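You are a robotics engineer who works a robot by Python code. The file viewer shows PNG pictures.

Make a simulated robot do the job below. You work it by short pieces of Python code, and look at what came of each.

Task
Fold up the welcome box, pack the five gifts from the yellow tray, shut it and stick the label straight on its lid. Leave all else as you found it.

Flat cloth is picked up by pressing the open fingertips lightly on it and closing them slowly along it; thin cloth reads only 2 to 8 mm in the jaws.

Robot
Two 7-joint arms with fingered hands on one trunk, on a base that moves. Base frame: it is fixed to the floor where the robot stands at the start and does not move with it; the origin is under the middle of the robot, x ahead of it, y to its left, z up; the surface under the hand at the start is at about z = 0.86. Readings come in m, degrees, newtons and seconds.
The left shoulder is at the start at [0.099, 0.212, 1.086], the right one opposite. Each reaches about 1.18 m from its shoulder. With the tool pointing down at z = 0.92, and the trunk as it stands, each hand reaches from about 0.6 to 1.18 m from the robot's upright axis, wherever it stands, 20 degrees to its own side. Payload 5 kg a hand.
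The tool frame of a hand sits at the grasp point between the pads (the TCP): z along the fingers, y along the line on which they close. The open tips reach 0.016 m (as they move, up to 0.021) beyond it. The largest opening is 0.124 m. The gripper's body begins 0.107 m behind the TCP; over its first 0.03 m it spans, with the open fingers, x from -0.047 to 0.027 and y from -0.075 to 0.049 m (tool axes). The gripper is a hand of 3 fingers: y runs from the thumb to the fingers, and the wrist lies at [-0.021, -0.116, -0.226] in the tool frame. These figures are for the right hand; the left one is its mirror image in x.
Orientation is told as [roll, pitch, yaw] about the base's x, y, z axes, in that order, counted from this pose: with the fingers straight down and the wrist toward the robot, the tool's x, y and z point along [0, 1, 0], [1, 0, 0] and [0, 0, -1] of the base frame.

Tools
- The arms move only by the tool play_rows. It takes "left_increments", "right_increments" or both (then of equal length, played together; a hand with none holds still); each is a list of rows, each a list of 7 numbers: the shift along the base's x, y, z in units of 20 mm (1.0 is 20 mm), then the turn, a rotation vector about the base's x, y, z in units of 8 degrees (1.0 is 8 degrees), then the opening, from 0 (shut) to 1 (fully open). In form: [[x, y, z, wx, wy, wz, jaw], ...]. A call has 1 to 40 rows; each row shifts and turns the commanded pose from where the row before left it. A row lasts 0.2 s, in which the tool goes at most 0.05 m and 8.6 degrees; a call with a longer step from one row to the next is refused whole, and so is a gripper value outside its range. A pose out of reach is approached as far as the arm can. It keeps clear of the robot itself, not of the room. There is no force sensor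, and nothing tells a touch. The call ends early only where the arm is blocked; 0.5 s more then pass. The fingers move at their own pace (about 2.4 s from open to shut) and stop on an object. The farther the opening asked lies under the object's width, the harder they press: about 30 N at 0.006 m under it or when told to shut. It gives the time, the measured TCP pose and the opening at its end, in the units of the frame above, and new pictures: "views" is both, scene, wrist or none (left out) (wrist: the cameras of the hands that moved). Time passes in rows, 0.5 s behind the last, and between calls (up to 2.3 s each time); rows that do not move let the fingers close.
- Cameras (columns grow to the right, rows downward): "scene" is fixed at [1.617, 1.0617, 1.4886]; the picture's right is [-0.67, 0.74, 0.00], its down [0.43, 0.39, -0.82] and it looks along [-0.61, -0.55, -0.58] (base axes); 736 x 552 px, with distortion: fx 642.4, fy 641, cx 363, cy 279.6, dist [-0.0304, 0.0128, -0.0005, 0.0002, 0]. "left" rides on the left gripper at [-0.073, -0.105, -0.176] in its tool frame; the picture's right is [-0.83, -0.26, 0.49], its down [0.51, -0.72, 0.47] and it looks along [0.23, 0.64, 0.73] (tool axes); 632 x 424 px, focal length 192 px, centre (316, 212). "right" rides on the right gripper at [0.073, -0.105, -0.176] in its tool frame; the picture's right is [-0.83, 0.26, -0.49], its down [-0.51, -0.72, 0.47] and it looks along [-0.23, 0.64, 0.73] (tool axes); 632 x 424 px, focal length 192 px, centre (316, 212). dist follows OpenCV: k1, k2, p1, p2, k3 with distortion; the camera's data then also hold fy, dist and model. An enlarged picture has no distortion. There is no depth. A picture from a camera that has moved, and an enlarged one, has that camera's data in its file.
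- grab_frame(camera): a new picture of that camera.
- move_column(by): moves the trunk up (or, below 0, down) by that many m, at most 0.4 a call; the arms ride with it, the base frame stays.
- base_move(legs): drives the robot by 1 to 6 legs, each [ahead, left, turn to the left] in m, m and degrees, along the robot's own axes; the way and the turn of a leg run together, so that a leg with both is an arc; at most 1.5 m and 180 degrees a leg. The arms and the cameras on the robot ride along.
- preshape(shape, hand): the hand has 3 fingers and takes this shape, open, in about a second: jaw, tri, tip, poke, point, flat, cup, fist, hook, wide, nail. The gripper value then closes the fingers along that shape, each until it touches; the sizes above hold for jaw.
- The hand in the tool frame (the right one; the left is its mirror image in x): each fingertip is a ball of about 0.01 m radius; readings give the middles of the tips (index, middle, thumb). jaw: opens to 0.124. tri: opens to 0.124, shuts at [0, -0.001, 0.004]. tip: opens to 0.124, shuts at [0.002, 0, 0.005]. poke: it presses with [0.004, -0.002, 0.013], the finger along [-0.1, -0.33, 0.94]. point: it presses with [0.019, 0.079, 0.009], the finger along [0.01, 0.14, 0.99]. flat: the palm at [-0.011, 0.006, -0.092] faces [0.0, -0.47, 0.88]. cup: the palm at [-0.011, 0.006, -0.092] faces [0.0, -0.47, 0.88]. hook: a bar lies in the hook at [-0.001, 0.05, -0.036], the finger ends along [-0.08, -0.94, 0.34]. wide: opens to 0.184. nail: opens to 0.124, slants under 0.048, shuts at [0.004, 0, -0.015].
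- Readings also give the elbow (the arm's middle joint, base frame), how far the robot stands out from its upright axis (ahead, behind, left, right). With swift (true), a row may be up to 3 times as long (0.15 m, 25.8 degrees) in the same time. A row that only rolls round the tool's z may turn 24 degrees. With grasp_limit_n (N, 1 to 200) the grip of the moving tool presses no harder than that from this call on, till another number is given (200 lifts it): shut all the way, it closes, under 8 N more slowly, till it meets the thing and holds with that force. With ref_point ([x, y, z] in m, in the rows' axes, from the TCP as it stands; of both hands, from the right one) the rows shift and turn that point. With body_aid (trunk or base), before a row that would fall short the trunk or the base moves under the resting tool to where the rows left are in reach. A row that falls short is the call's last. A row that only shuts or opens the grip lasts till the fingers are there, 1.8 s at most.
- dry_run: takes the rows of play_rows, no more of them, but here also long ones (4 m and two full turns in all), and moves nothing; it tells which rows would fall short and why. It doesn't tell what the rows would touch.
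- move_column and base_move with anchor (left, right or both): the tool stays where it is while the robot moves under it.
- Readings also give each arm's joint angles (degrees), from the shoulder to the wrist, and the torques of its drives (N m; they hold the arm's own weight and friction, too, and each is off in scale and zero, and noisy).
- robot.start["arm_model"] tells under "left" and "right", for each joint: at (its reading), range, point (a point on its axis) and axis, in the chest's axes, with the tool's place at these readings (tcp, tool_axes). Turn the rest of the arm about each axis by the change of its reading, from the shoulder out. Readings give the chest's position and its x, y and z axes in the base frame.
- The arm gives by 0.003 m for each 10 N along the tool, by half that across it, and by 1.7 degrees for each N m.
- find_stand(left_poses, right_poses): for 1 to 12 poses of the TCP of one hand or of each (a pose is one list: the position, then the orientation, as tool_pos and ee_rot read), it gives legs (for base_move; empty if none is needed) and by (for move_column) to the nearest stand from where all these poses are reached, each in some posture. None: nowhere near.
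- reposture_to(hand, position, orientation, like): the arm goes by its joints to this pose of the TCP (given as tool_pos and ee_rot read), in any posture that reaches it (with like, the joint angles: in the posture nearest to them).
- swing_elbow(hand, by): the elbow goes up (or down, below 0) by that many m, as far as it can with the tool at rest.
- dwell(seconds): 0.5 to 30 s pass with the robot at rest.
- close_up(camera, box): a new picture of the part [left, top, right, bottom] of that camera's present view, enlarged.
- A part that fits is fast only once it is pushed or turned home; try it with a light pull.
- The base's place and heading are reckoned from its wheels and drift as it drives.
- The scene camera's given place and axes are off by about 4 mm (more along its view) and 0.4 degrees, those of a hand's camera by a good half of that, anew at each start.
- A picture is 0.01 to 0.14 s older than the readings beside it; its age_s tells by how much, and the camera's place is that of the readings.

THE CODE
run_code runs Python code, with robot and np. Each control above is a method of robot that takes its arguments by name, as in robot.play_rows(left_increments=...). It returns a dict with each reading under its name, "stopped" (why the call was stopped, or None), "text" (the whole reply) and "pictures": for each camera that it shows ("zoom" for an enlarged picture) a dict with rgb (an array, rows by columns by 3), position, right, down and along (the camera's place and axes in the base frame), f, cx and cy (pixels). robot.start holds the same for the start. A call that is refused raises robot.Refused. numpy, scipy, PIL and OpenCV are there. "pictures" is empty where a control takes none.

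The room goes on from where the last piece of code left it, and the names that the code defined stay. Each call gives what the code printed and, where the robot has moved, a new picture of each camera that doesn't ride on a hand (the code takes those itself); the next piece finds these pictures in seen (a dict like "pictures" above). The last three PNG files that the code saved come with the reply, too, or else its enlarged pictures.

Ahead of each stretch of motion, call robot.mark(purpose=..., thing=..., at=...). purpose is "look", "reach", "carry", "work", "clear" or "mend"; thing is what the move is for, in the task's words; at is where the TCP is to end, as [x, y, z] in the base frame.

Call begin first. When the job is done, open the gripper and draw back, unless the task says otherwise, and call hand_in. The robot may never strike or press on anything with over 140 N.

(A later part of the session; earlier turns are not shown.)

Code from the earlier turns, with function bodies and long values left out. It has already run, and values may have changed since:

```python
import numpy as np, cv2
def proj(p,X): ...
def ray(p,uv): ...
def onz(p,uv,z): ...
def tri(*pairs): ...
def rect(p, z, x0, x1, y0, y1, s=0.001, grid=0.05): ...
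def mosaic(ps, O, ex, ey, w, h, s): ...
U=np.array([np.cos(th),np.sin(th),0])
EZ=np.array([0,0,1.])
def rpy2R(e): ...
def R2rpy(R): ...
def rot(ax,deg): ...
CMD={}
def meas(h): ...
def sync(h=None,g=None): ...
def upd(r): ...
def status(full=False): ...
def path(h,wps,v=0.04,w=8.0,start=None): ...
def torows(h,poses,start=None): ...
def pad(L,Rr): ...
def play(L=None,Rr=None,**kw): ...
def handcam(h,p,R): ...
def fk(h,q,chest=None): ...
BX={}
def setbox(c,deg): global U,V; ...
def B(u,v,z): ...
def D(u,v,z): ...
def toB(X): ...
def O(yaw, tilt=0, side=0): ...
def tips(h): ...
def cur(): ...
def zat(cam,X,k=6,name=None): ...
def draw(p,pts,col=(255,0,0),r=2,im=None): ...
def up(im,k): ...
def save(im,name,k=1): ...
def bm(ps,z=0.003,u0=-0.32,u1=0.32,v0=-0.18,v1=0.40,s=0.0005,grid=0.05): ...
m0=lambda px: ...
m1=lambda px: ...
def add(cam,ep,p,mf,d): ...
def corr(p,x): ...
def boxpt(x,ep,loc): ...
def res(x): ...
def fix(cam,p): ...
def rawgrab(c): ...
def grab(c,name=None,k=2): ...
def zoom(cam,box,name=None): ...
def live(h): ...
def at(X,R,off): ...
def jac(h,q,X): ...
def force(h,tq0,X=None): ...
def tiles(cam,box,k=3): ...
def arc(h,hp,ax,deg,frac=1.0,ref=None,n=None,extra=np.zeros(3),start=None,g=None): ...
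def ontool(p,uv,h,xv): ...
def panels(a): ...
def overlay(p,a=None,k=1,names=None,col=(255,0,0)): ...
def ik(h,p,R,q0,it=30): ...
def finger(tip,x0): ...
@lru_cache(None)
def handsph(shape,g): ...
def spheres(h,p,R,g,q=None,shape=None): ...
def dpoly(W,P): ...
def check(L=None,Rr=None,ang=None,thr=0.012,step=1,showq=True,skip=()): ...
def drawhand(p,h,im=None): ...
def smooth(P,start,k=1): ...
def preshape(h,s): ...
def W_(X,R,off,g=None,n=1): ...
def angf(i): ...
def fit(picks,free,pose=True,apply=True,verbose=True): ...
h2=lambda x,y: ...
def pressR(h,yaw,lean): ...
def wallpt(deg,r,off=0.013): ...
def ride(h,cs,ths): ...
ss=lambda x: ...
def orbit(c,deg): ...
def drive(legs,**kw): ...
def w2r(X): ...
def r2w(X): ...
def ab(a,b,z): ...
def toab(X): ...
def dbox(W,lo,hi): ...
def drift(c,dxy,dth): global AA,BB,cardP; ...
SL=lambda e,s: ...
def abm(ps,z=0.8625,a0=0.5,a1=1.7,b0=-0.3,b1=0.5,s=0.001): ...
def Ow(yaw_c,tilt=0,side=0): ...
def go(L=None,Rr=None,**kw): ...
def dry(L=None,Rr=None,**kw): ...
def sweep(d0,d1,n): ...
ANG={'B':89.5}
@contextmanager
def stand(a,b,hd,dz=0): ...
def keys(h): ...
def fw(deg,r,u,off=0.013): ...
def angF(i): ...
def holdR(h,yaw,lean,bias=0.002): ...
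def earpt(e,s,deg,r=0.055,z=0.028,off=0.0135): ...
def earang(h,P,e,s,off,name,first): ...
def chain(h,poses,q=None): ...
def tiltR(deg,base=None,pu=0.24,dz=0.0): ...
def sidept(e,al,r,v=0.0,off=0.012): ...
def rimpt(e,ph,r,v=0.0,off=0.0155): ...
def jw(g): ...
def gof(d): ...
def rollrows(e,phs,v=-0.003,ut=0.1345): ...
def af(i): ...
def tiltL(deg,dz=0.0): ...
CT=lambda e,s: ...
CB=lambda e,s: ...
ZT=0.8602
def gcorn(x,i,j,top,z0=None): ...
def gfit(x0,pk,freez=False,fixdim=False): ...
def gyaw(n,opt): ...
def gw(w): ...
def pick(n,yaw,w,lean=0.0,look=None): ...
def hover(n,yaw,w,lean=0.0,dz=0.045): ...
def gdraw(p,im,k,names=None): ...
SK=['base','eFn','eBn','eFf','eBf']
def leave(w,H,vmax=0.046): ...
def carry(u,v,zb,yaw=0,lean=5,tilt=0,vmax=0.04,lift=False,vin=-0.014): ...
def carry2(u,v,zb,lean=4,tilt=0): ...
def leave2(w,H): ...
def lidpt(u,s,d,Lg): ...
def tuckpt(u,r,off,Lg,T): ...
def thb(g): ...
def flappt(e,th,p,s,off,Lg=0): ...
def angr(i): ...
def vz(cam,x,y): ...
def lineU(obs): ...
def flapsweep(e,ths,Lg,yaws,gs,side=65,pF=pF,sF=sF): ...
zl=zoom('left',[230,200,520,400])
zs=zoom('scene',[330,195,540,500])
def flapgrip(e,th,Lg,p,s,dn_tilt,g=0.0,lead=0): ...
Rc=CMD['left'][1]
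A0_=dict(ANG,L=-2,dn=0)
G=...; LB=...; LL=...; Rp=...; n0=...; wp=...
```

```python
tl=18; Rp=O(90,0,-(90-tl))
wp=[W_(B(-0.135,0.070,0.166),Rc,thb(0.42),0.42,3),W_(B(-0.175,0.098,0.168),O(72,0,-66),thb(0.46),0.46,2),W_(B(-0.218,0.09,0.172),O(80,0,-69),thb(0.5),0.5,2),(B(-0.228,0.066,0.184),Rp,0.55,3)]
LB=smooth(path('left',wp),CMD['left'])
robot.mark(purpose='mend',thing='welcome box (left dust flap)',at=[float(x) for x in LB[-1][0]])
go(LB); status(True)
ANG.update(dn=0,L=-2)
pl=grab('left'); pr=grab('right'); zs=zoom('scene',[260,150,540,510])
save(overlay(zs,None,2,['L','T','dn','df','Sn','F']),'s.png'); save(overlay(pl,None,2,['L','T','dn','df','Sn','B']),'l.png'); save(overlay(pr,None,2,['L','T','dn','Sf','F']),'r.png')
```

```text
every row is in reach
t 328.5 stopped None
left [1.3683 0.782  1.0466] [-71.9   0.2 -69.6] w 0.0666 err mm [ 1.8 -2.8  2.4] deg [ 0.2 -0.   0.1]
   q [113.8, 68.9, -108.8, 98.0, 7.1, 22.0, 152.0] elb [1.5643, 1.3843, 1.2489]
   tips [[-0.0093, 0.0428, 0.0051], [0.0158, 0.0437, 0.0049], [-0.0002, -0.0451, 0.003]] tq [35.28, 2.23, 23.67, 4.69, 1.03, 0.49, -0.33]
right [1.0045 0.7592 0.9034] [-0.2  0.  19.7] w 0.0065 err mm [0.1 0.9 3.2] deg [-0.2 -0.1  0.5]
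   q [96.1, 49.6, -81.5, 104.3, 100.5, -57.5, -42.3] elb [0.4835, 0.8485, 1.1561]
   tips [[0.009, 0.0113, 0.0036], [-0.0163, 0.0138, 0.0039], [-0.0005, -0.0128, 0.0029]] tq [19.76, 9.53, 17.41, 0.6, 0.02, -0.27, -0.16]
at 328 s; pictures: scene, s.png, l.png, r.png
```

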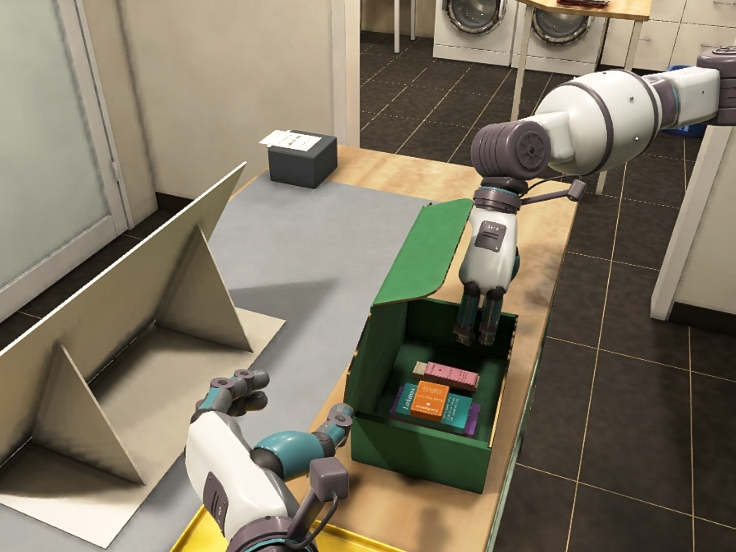

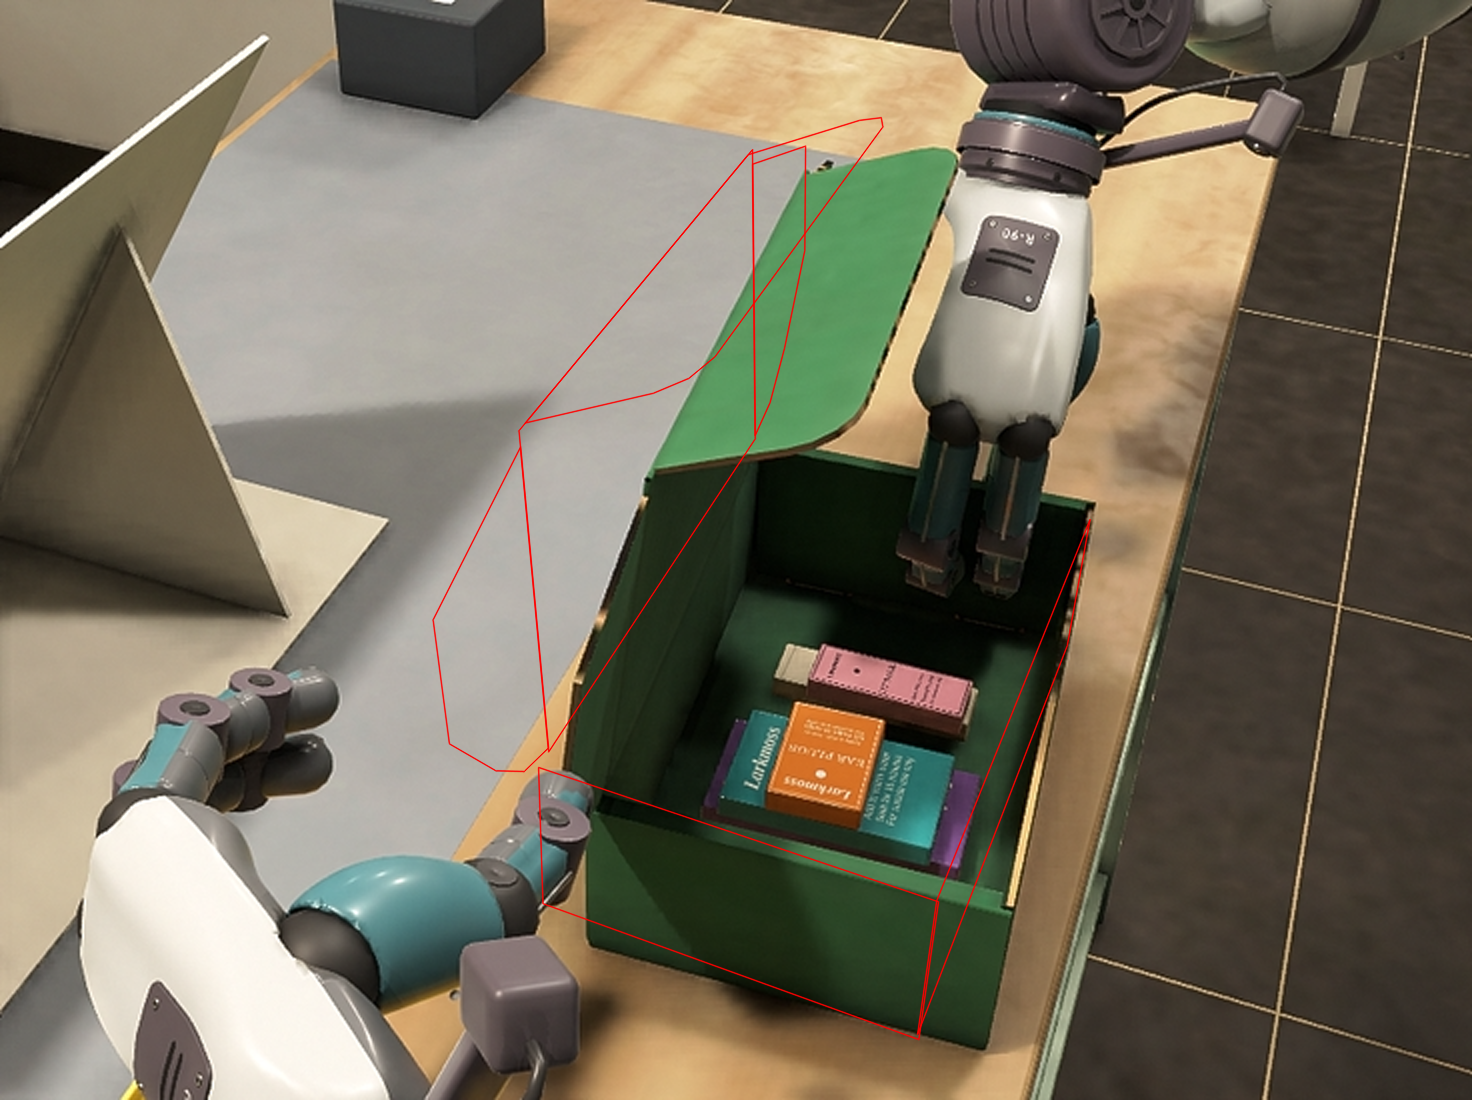

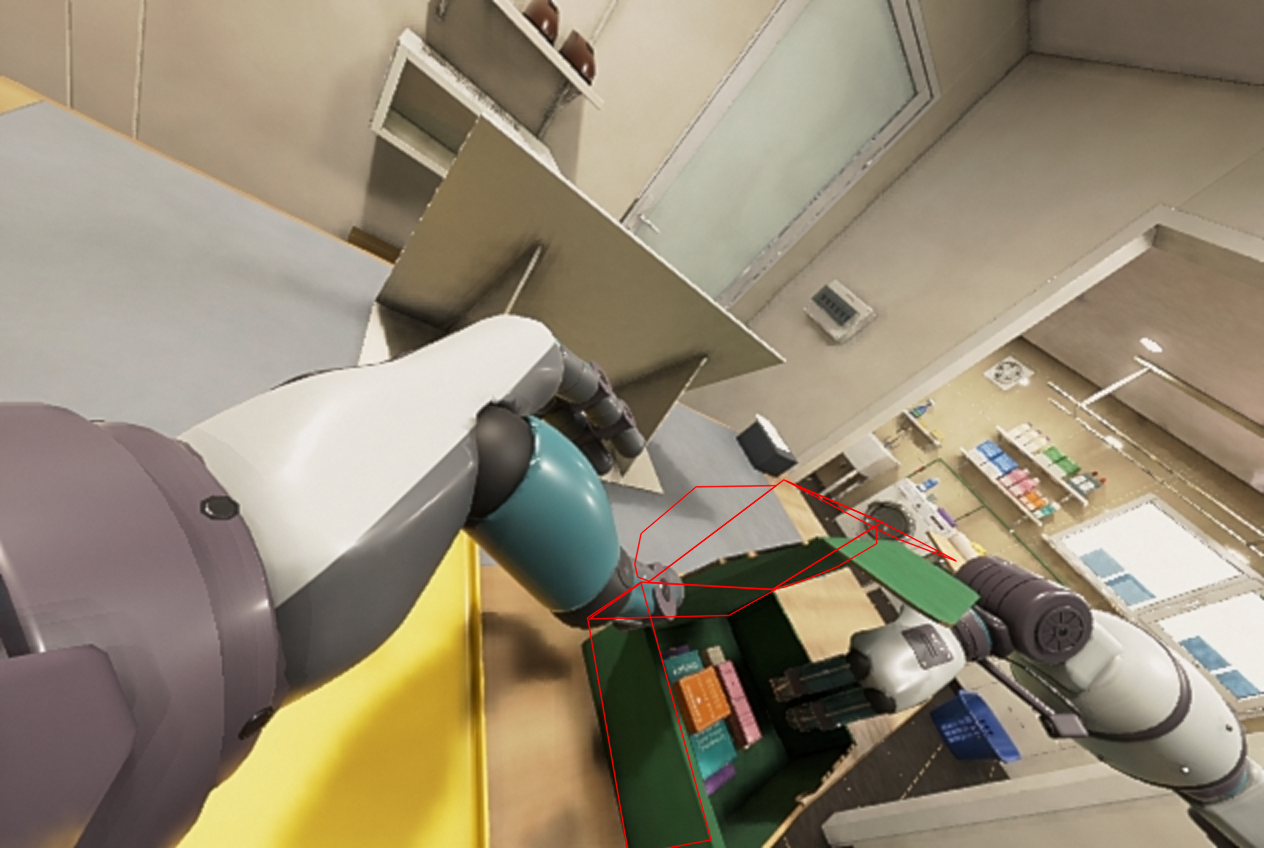

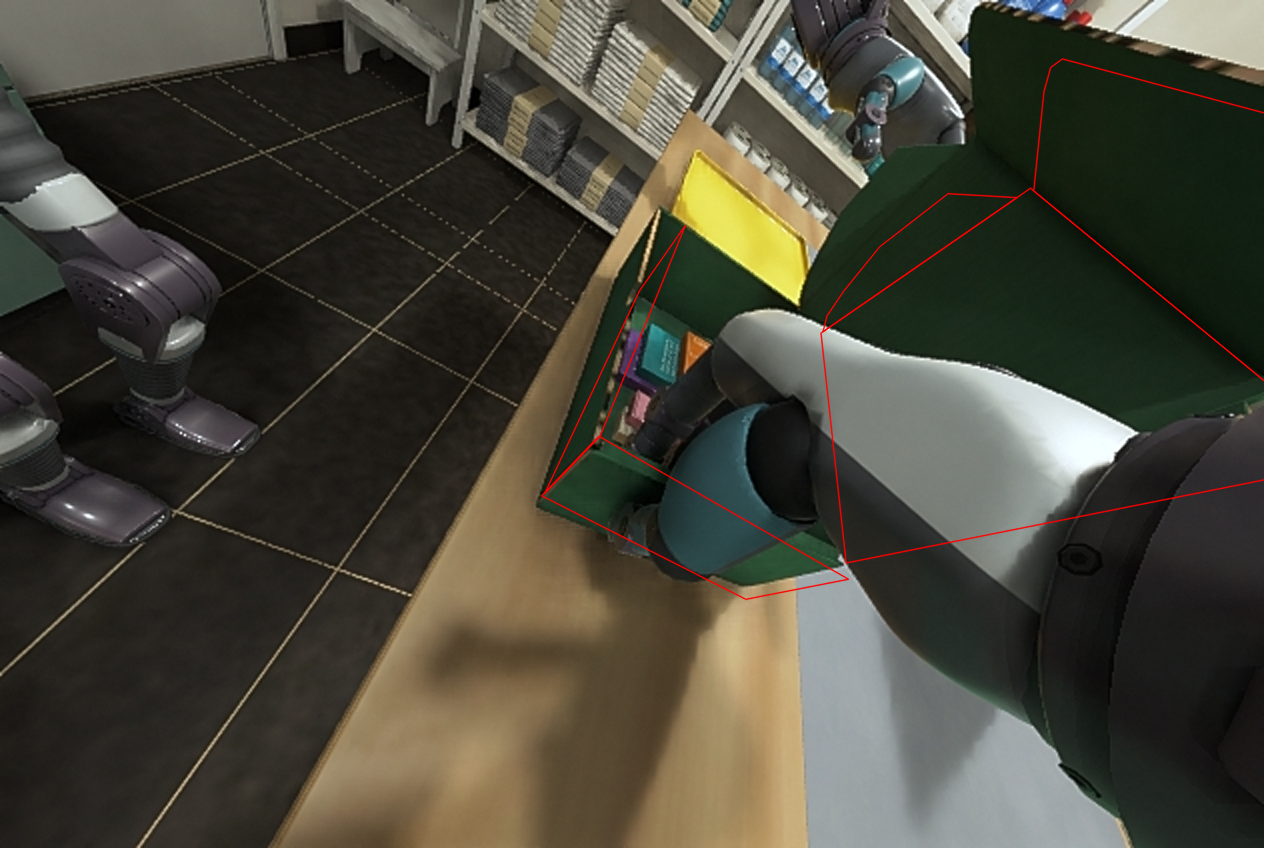

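```python
BX_old=dict(c=BX['c'].copy(),th=BX['th'])
fit([(zs,CB(-1,-1),0,h2(987,1048)),(zs,CT(-1,-1),0,h2(1006,908)),(zs,CB(-1,1),0,h2(590,945)),(zs,CT(1,-1),0,h2(1095,503)),(zs,'L',3,h2(646,483)),(zs,'L',2,h2(806,173)),(zs,'dn',4,h2(574,682)),
     (pr,CB(1,-1),0,h2(538,505)),(pr,CT(-1,-1),0,h2(660,210)),(pr,CB(1,1),0,h2(738,585)),(pr,'L',3,h2(968,143)),(pr,'dn',4,h2(897,149)),(pl,'dn',4,h2(717,564)),(pl,'L',3,h2(836,549))],['L','dn'])
print(BX,toab(BX['c']),toB(tips('left')),toB(meas('right')[0]))
print('corner ab',toab(B(-.1235,-.081,0)))
save(overlay(zs,None,2,['L','T','dn','df','Sn','F']),'s.png'); save(overlay(pl,None,2,['L','T','dn','df','Sn','B']),'l.png')
```

```text
dxy,dth [-3.3 11.8  5.8] {'L': 9.0, 'dn': -0.2} res mm [ -1.1   1.9   1.2   0.4  -1.    0.3   0.8  -1.6   2.3  -0.1   2.9   0.3  -0.3  -0.1  -1.5   2.5   1.5  -5.3   4.3   2.2   3.8  -7.4   3.3  -0.9   2.9   1.4
 -10.4  -0.8]
{'c': array([1.1265, 0.7794, 0.8602]), 'th': np.float64(-153.85271549716828)} [1.2838 0.3085 0.8602] [[-0.2062  0.1461  0.1935]
 [-0.2141  0.1477  0.1697]
 [-0.2198  0.0591  0.1858]] [ 0.1184 -0.0356  0.0432]
corner ab [1.4018 0.3973 0.8602]
at 328 s; pictures: s.png, l.png
```

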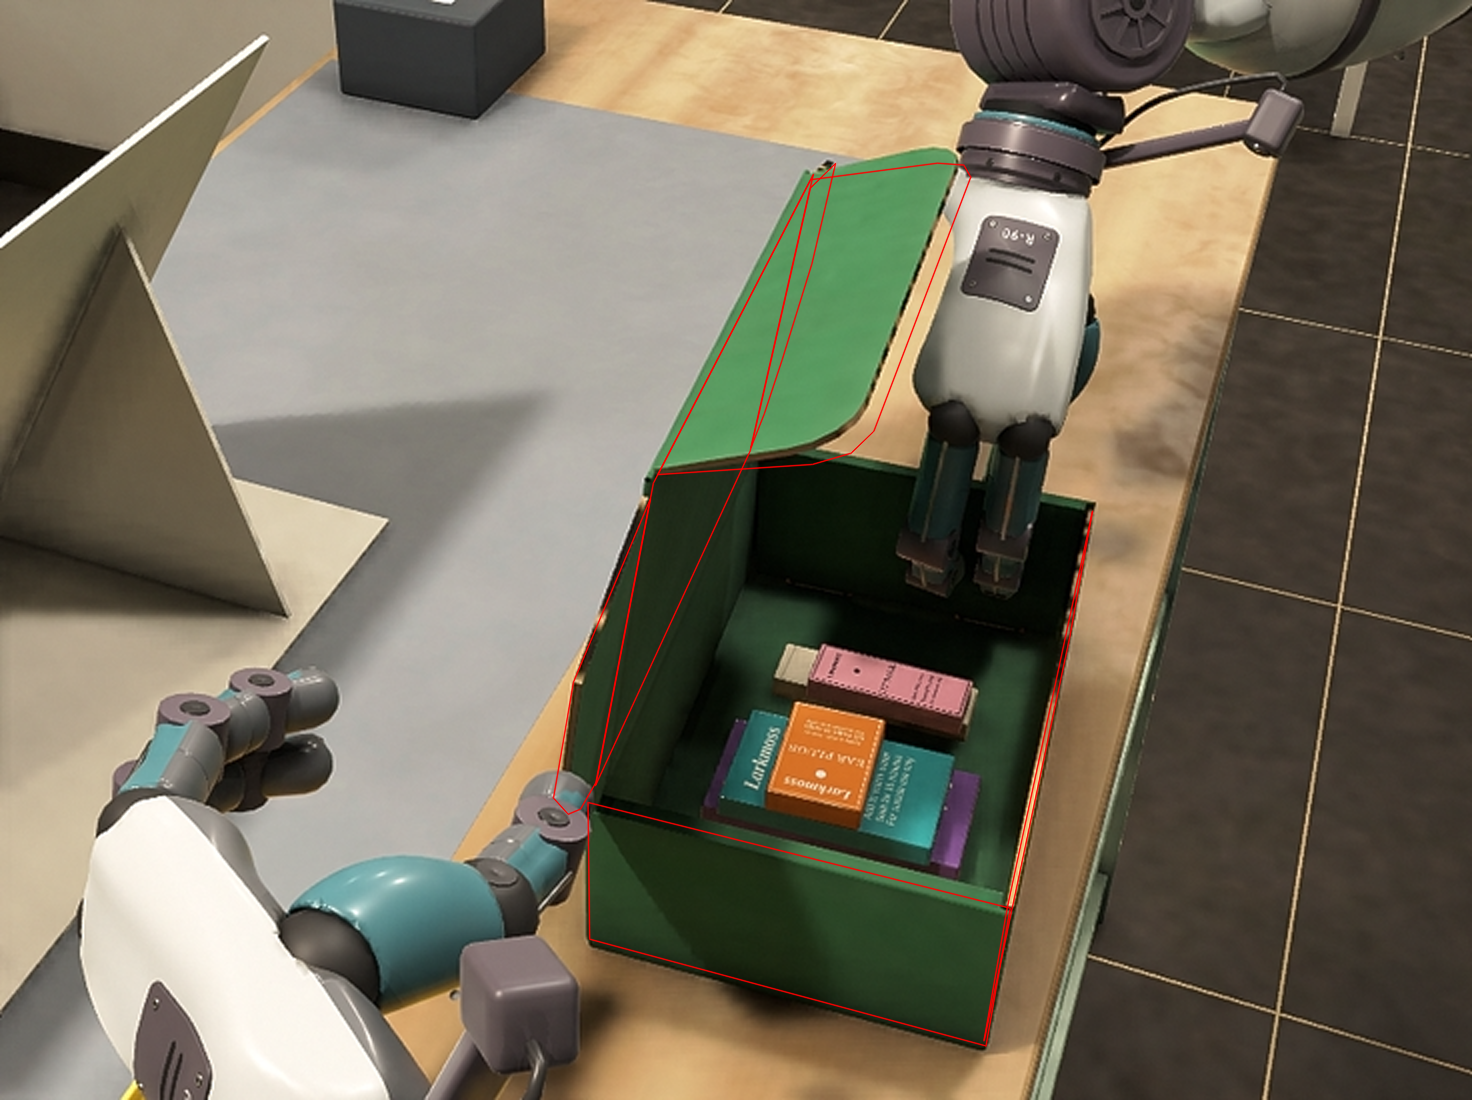

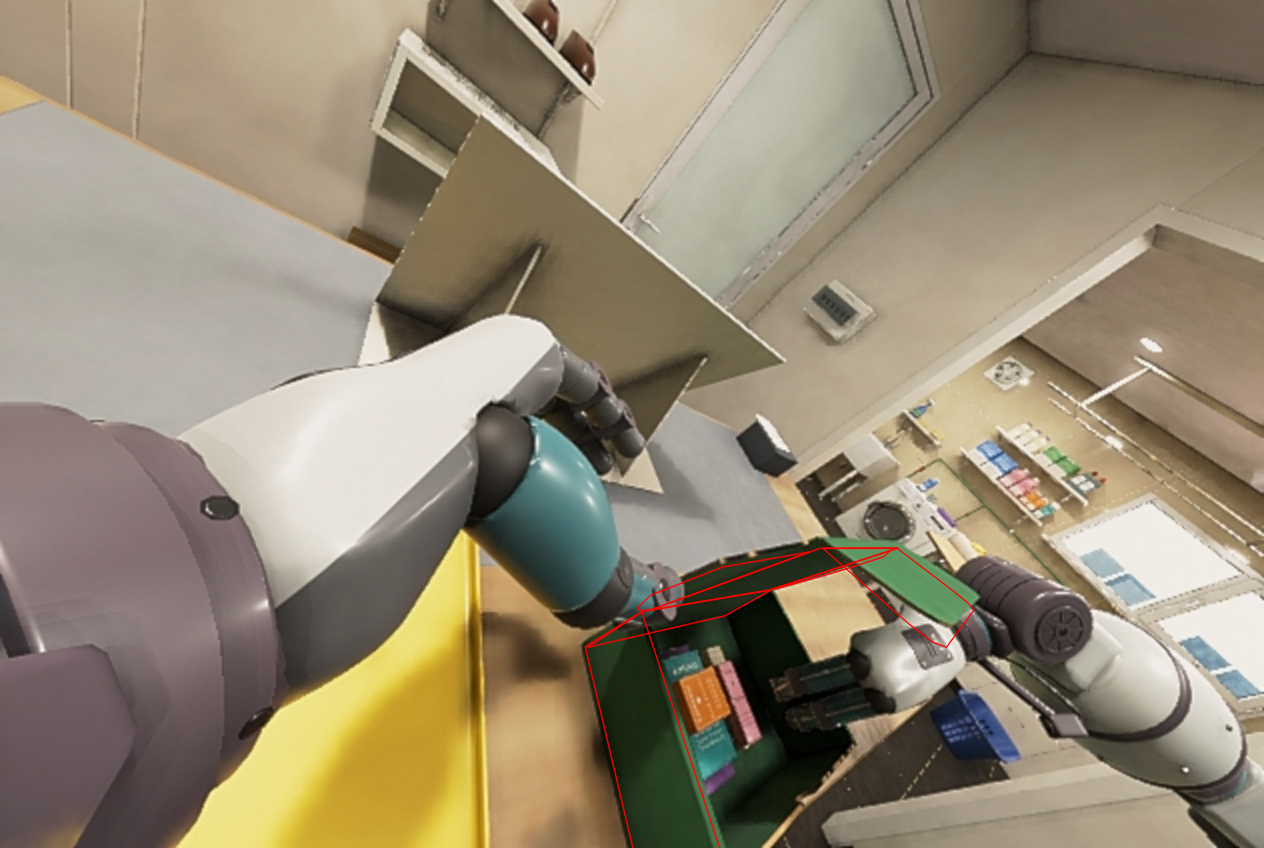

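```python
ANG.update(L=8.3,T=58,dn=0)
Gp=flapgrip(-1,0,8.3,0.046,0.095,18); Gq=flapgrip(-1,0,8.3,0.098,0.108,18)
LL=smooth(path('left',[(Gq[0],Gq[1],0.45,2),(Gp[0],Gp[1],0.25,3)]),CMD['left'])+[[Gp[0],Gp[1],0.0]]
check(LL[:-1],None,thr=0.012,skip=SK+['Sf','If'])
robot.mark(purpose='reach',thing='welcome box (left dust flap)',at=[float(x) for x in Gp[0]])
go(LL); status(True)
pl=grab('left'); zs=zoom('scene',[260,150,540,510])
save(overlay(zs,None,2,['L','T','dn','df','Sn','F']),'s.png'); save(overlay(pl,None,2,['L','T','dn','df','Sn','B']),'l.png')
```

```text
left 5 q [ 93.  71. -88. 110.  45.   7. 103.] elbowB [-0.6675 -0.3727  0.3312]
every row is in reach
t 332.0 stopped None
left [1.3019 0.7892 1.0366] [-72.   -8.5 -63.7] w 0.0 err mm [ 1.3 -2.6 -0.3] deg [-0.2 -0.1  0.2]
   q [87.2, 70.3, -80.7, 110.0, 28.2, 5.7, 118.6] elb [1.5568, 1.4104, 1.1737]
   tips [[-0.0094, 0.0064, 0.0045], [0.0162, 0.0074, 0.0043], [-0.0011, -0.0109, 0.003]] tq [32.39, 16.31, 22.8, 7.98, 0.54, 1.25, -0.15]
right [1.0045 0.7591 0.9033] [-0.1  0.  19.7] w 0.0071 err mm [0.1 0.8 3.1] deg [-0.1 -0.   0.5]
   q [96.3, 49.6, -81.4, 104.5, 100.5, -57.7, -42.2] elb [0.4872, 0.8474, 1.1579]
   tips [[0.009, 0.0113, 0.0036], [-0.0163, 0.0138, 0.0039], [0.0002, -0.0116, 0.003]] tq [20.14, 9.96, 17.35, 0.01, 0.0, -0.2, -0.15]
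at 332 s; pictures: scene, s.png, l.png
```

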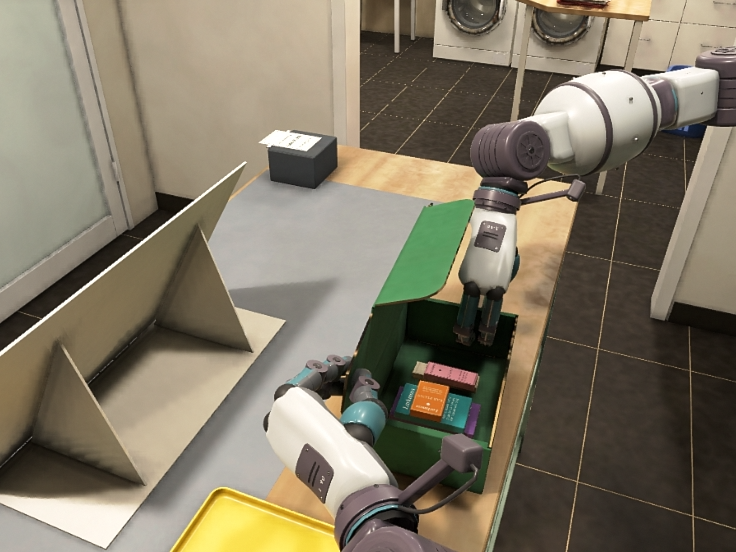

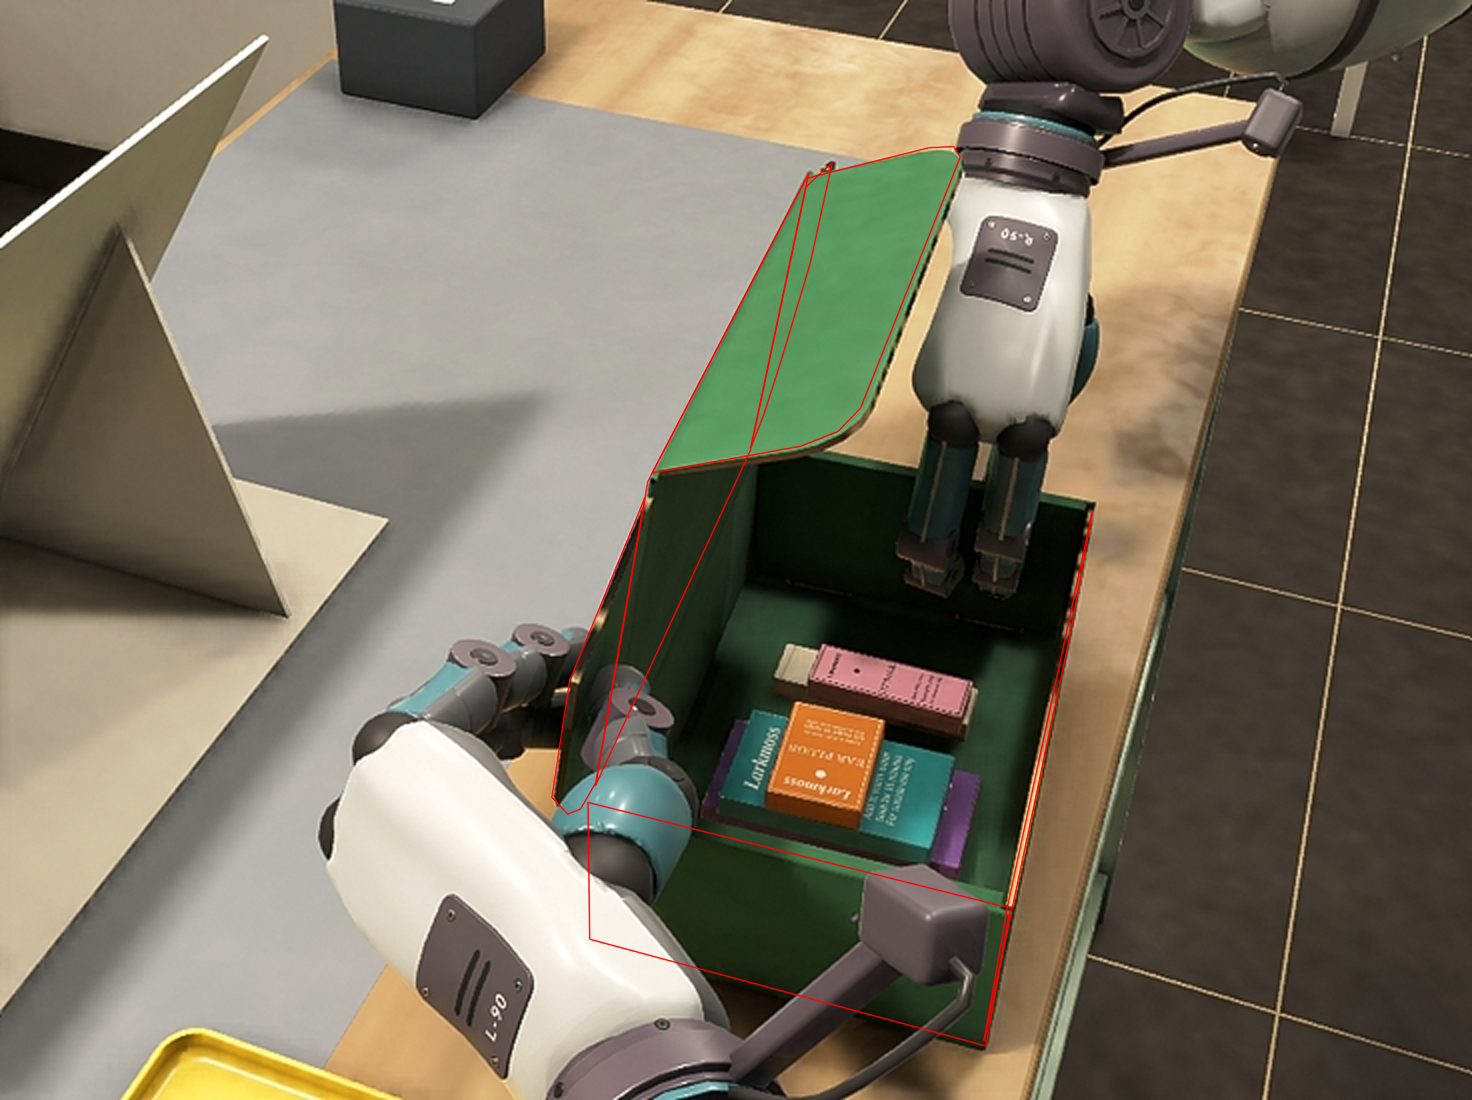

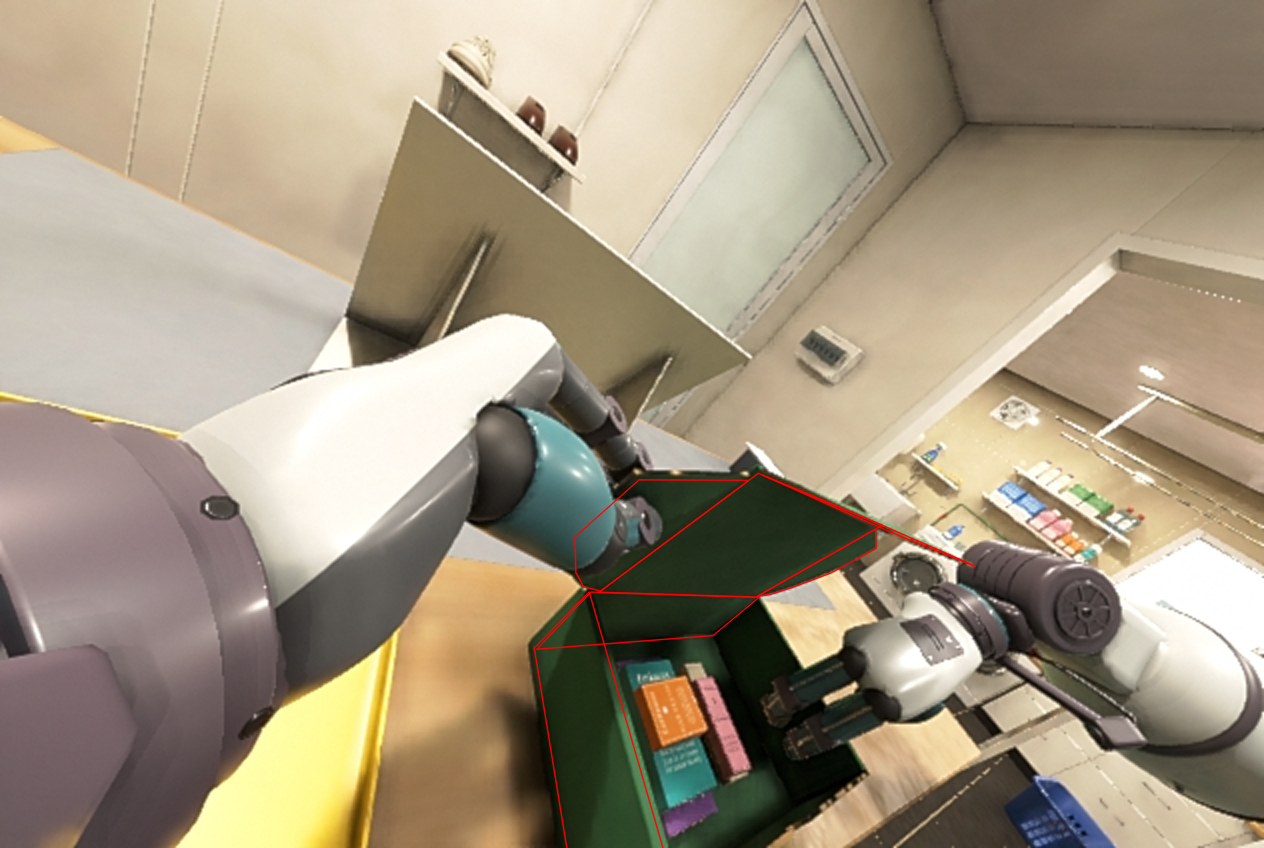

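```python
BX_cur=dict(c=BX['c'].copy(),th=BX['th']); piv=meas('right')[0].copy(); piv[2]=ZT
def frame_at(f,dth=-5.0):
    c=piv+rot(EZ,dth*f)@(BX_cur['c']-piv); return c,BX_cur['th']+dth*f
ths=np.array([3,9,16,24,32,40,48,56,64,71,78,85,92,97]); LL=[]; angs=[]
for i,t in enumerate(ths):
    f=float(ss((i+1)/6)); setbox(*frame_at(f)); Lg=8.3-8.3*f
    LL.append(flapgrip(-1,t,Lg,0.046,0.095,18)); angs.append(dict(ANG,L=Lg,dn=t))
check(LL,None,lambda i:angs[i],thr=0.012,skip=SK+['Sf','If','dn']); dry(LL)
```

```text
left 14 q [  56.   16.  -48.  119.  -48. -114.  140.] elbowB [-0.3049 -0.3614  0.0138]
every row is in reach
at 332 s; pictures: scene
```

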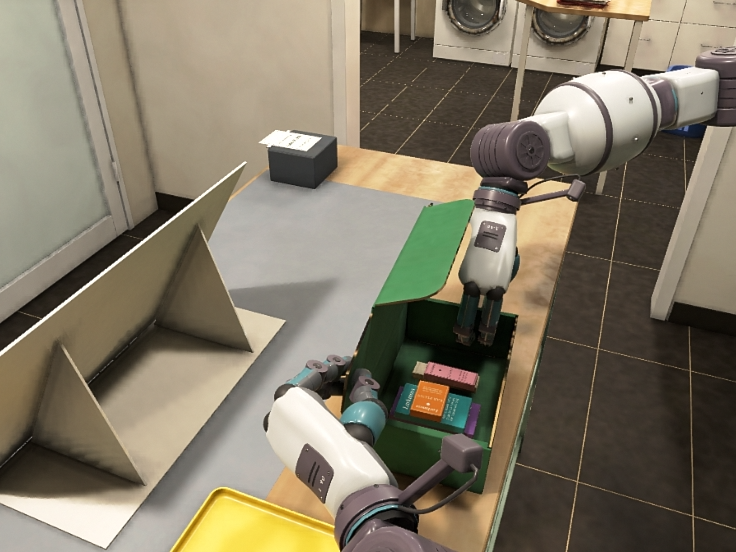

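```python
robot.mark(purpose='work',thing='welcome box (left dust flap)',at=[float(x) for x in LL[-1][0]])
go(LL); status(True); ANG.update(L=0,dn=95)
pl=grab('left'); pr=grab('right'); zs=zoom('scene',[260,150,540,510])
save(overlay(zs,None,2,['L','T','dn','df','Sn','F']),'s.png'); save(overlay(pl,None,2,['L','T','dn','df','Sn','B']),'l.png'); save(overlay(pr,None,2,['L','T','dn','Sf','F']),'r.png')
```

```text
every row is in reach
t 335.4 stopped None
left [1.2403 0.7794 1.0367] [-72.1   0.2  28.2] w 0.0 err mm [ 2.9  0.5 -1.2] deg [-0.2  0.1  0.1]
   q [49.6, 10.2, -40.1, 118.7, -55.2, -106.7, 133.1] elb [1.2205, 1.2352, 0.8395]
   tips [[-0.0094, 0.0064, 0.0045], [0.0173, 0.0076, 0.0048], [0.0004, -0.0091, 0.0022]] tq [31.05, -2.73, 8.6, 15.77, -0.86, 1.26, -0.35]
right [1.0037 0.7574 0.9023] [-0.1  0.1 19.2] w 0.0079 err mm [-0.7 -0.9  2.1] deg [-0.1  0.1 -0. ]
   q [96.4, 49.7, -81.4, 104.5, 100.3, -57.7, -41.9] elb [0.4824, 0.8478, 1.1589]
   tips [[0.0086, 0.0122, 0.0042], [-0.0146, 0.0125, 0.0036], [0.0003, -0.0123, 0.0026]] tq [19.36, 5.52, 18.99, 2.45, 0.7, 0.26, -0.09]
at 335 s; pictures: scene, s.png, l.png, r.png
```

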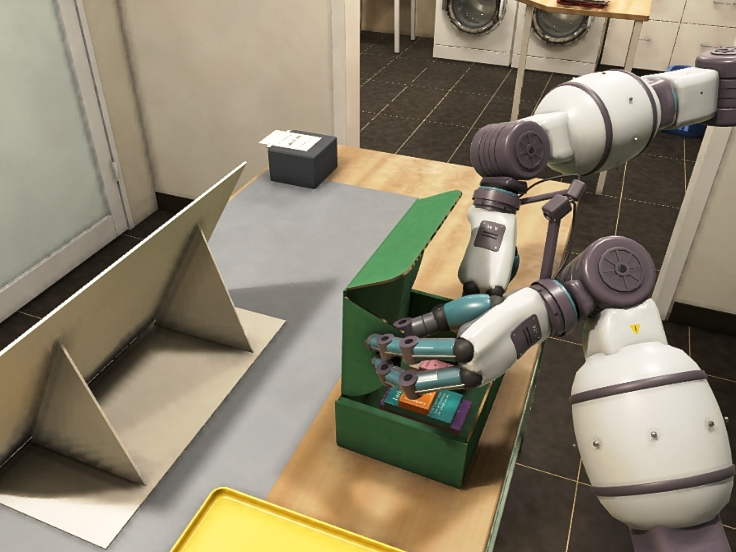

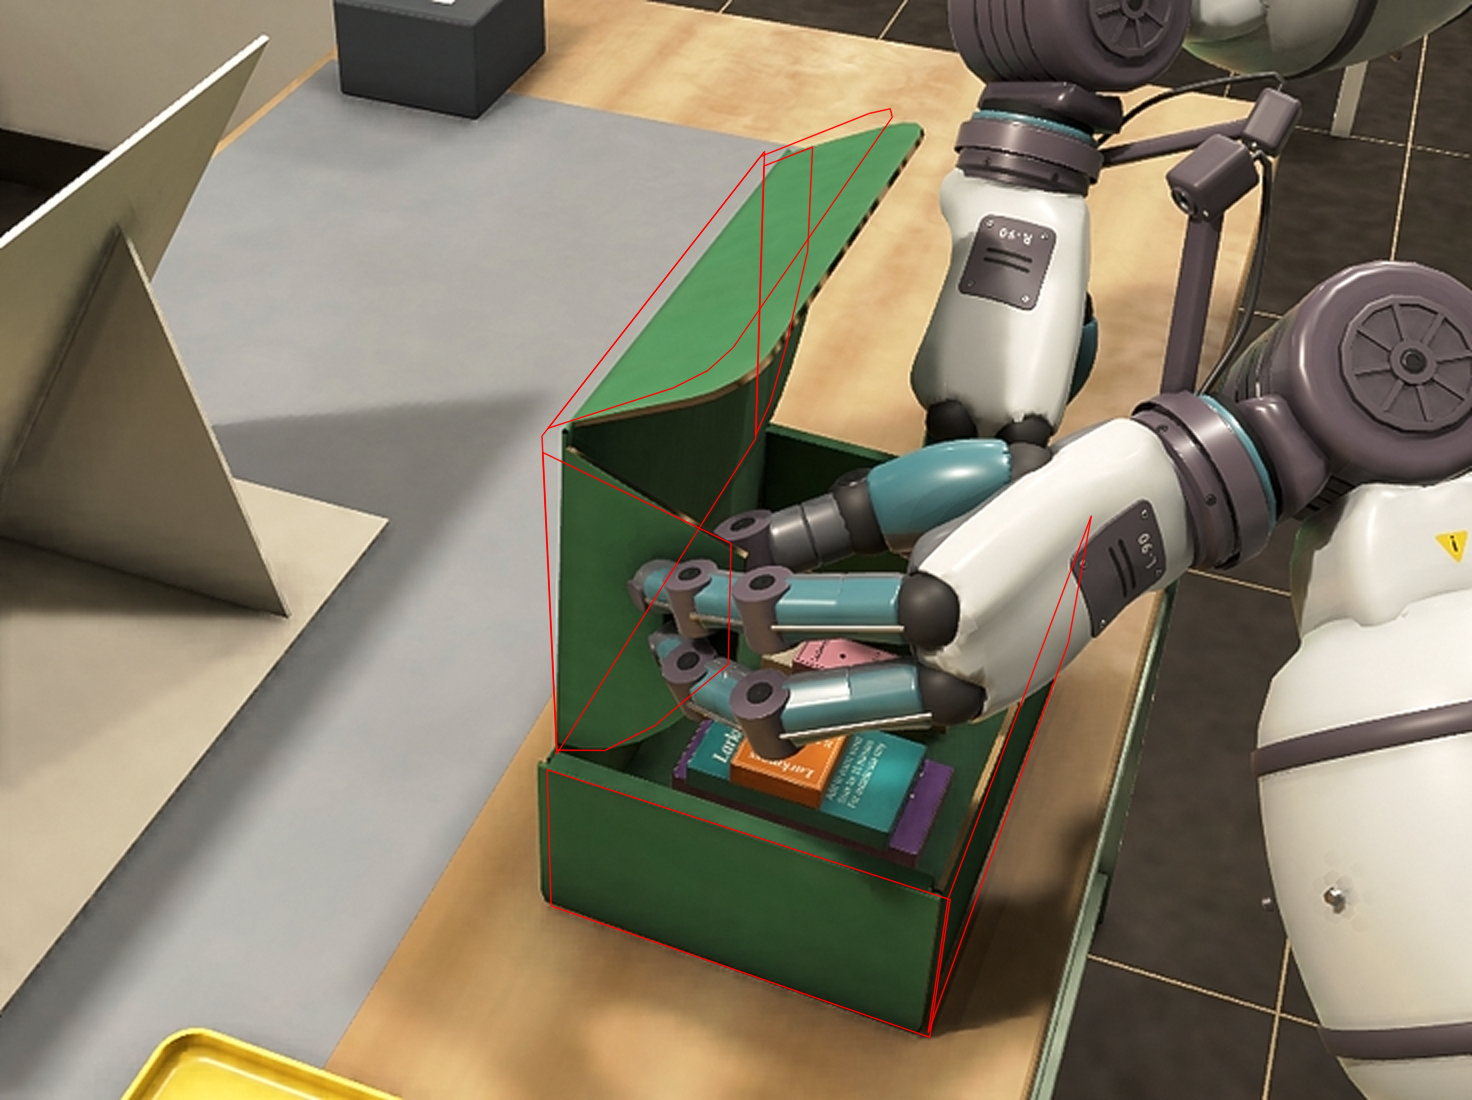

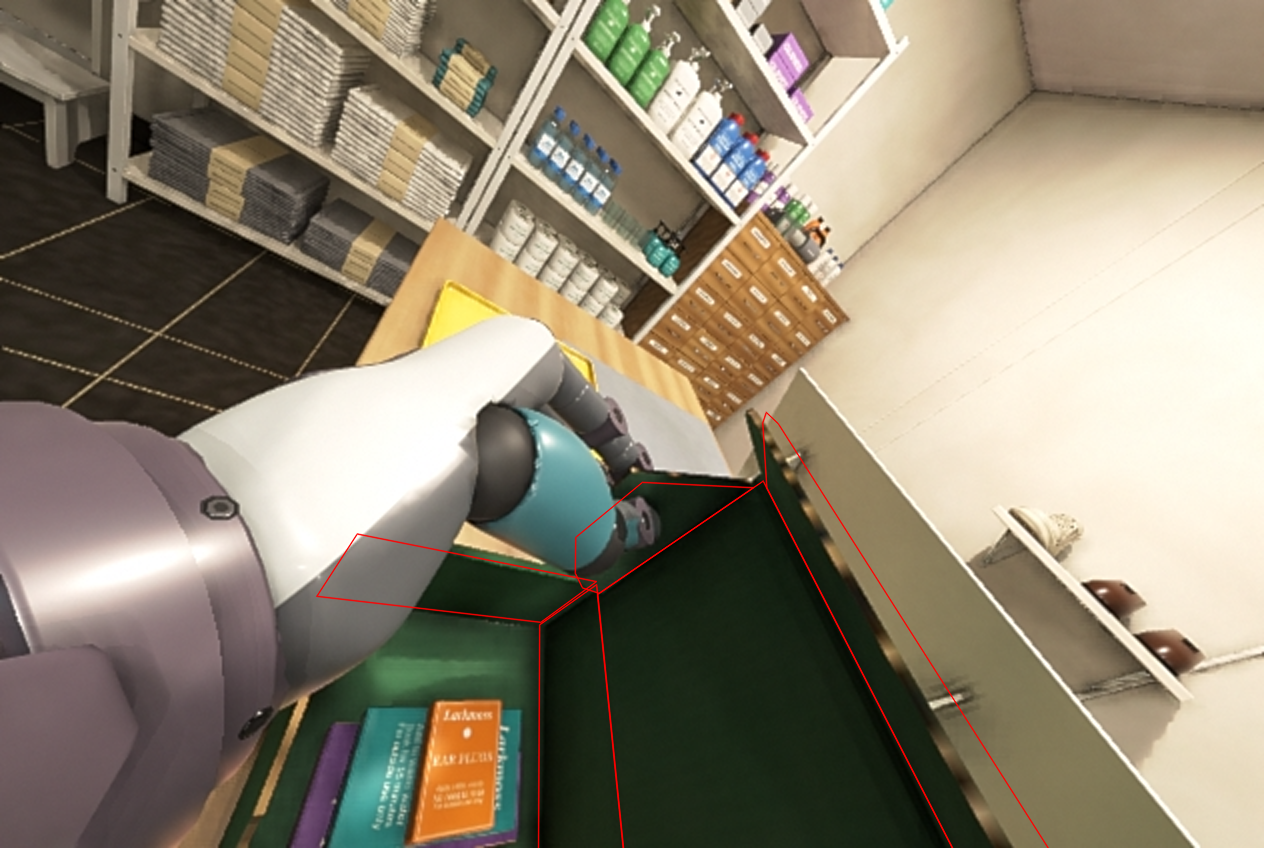

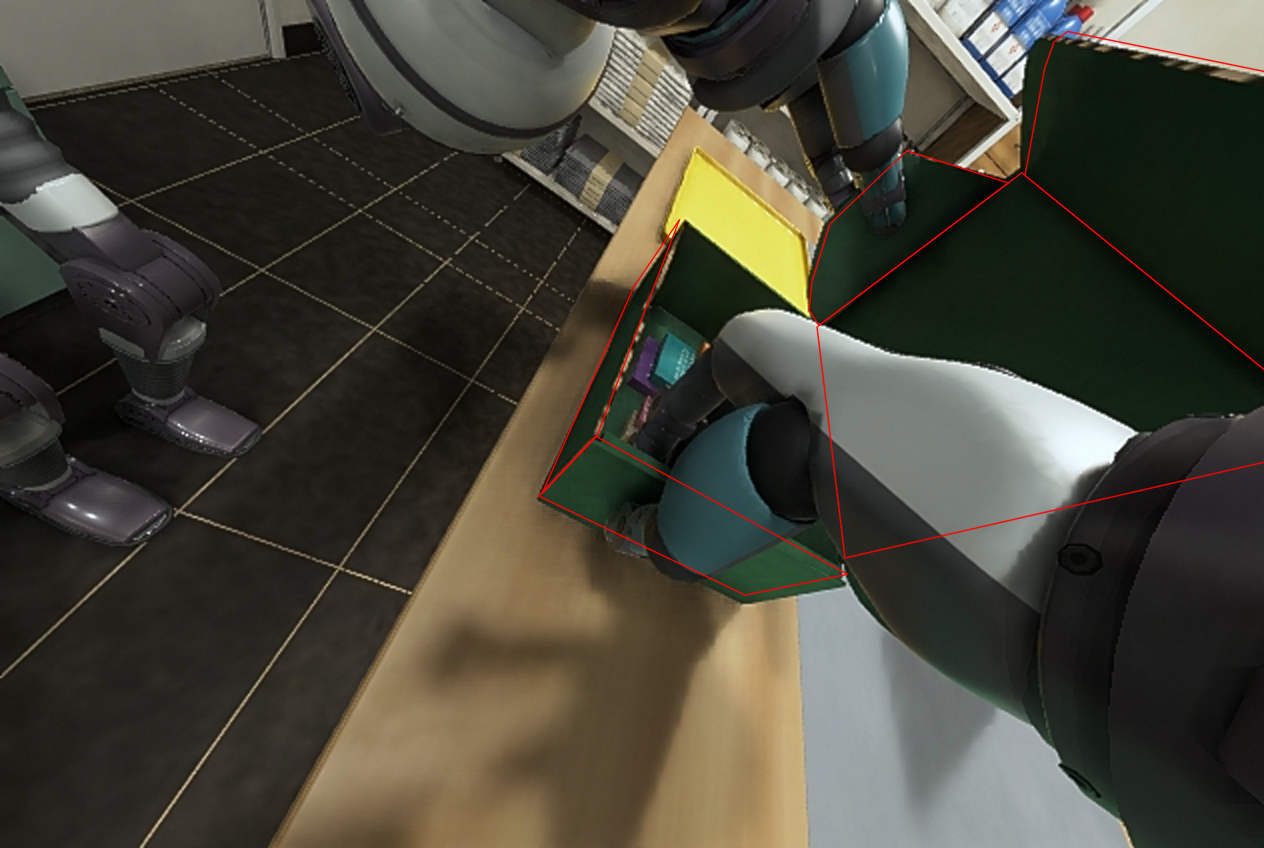

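```python
fit([(zs,CB(-1,-1),0,h2(928,1034)),(zs,CT(-1,-1),0,h2(942,898)),(zs,CB(-1,1),0,h2(545,900)),(zs,CT(-1,1),0,h2(541,766)),(zs,'L',3,h2(566,436)),(zs,'L',2,h2(790,153)),
     (pr,CB(1,-1),0,h2(541,499)),(pr,CT(-1,-1),0,h2(684,221)),(pr,CB(1,1),0,h2(745,602)),(pr,'L',3,h2(1020,173)),(pl,'L',3,h2(757,480))],['L'])
Lg=ANG['L']
def hp(th,thh,p,g,tl=18,s=0.095):
    R=O(90+thh,0,-(90-tl)); return (at(flappt(-1,th,p,s,0,Lg),R,[0,0,0.004]),R,g)
wp=[hp(88,88,0.046,0.15)+(2,),hp(76,72,0.052,0.35)+(3,),hp(62,48,0.095,0.45,s=0.10),(B(-0.195,0.015,0.178),O(105,0,-70),0.5),(B(-0.19,0.06,0.17),O(80,0,-67),0.5),W_(flappt(-1,50,0.054,0.085,0.026,Lg),O(68,0,-65),thb(0.5),0.5)]
LL=smooth(path('left',wp),CMD['left'])
def af_(i): return dict(ANG,dn=max(58,np.interp(i,[0,2,5],[92,82,58])))
check(LL,None,af_,thr=0.012,skip=SK+['Sf','If']); dry(LL)
```

```text
dxy,dth [-1.6 -3.1 -0.6] {'L': 3.8} res mm [-3.2  1.3 -0.5 -1.6 -0.2  1.4 -0.4 -1.8 -1.  -0.3 -1.7 -0.5 -2.7  2.4  0.2 -4.2 -1.1  1.1 -1.9 -3.5  0.6  1. ]
('left', 'dn') rows 0-5 min 3 mm at 0 th2 ['mid3', 'th2']
left 19 q [ 71.  46. -39.  84. 118. -59.  11.] elbowB [-0.5223 -0.358   0.1761]
every row is in reach
at 335 s; pictures: scene
```

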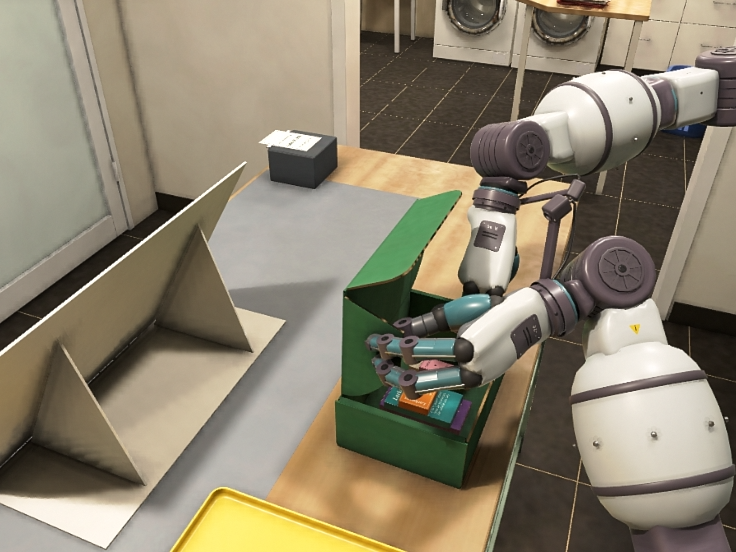

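```python
robot.mark(purpose='reach',thing='welcome box (left dust flap)',at=[float(x) for x in LL[-1][0]])
go(LL); status(True); ANG.update(dn=58)
pl=grab('left'); pr=grab('right'); zs=zoom('scene',[260,150,540,510])
save(overlay(zs,None,2,['L','T','dn','df','Sn','F']),'s.png'); save(overlay(pl,None,2,['L','T','dn','df','Sn','B']),'l.png'); save(overlay(pr,None,2,['L','T','dn','Sf','F']),'r.png')
```

```text
every row is in reach
t 340.4 stopped None
left [1.3039 0.7383 1.0255] [-64.8   0.1 -91.4] w 0.0594 err mm [ 2.7  1.5 -0.7] deg [ 0.1 -0.2  0. ]
   q [77.4, 50.4, -51.3, 83.3, 127.3, -53.7, 6.2] elb [1.5123, 1.2904, 1.0819]
   tips [[-0.0087, 0.0405, 0.0048], [0.0165, 0.0404, 0.0049], [-0.0007, -0.0415, 0.0034]] tq [40.4, 16.1, 21.49, 11.0, 1.69, 0.66, -0.18]
right [1.0032 0.7579 0.9022] [-0.3  0.1 19.4] w 0.0078 err mm [-1.2 -0.4  2. ] deg [-0.3 -0.   0.2]
   q [96.1, 49.7, -81.6, 104.4, 100.3, -57.4, -42.1] elb [0.4871, 0.848, 1.1597]
   tips [[0.0086, 0.0122, 0.0042], [-0.0162, 0.0122, 0.0045], [-0.0004, -0.012, 0.0035]] tq [20.01, 6.61, 19.33, 1.77, 0.62, 0.18, -0.02]
at 340 s; pictures: scene, s.png, l.png, r.png
```

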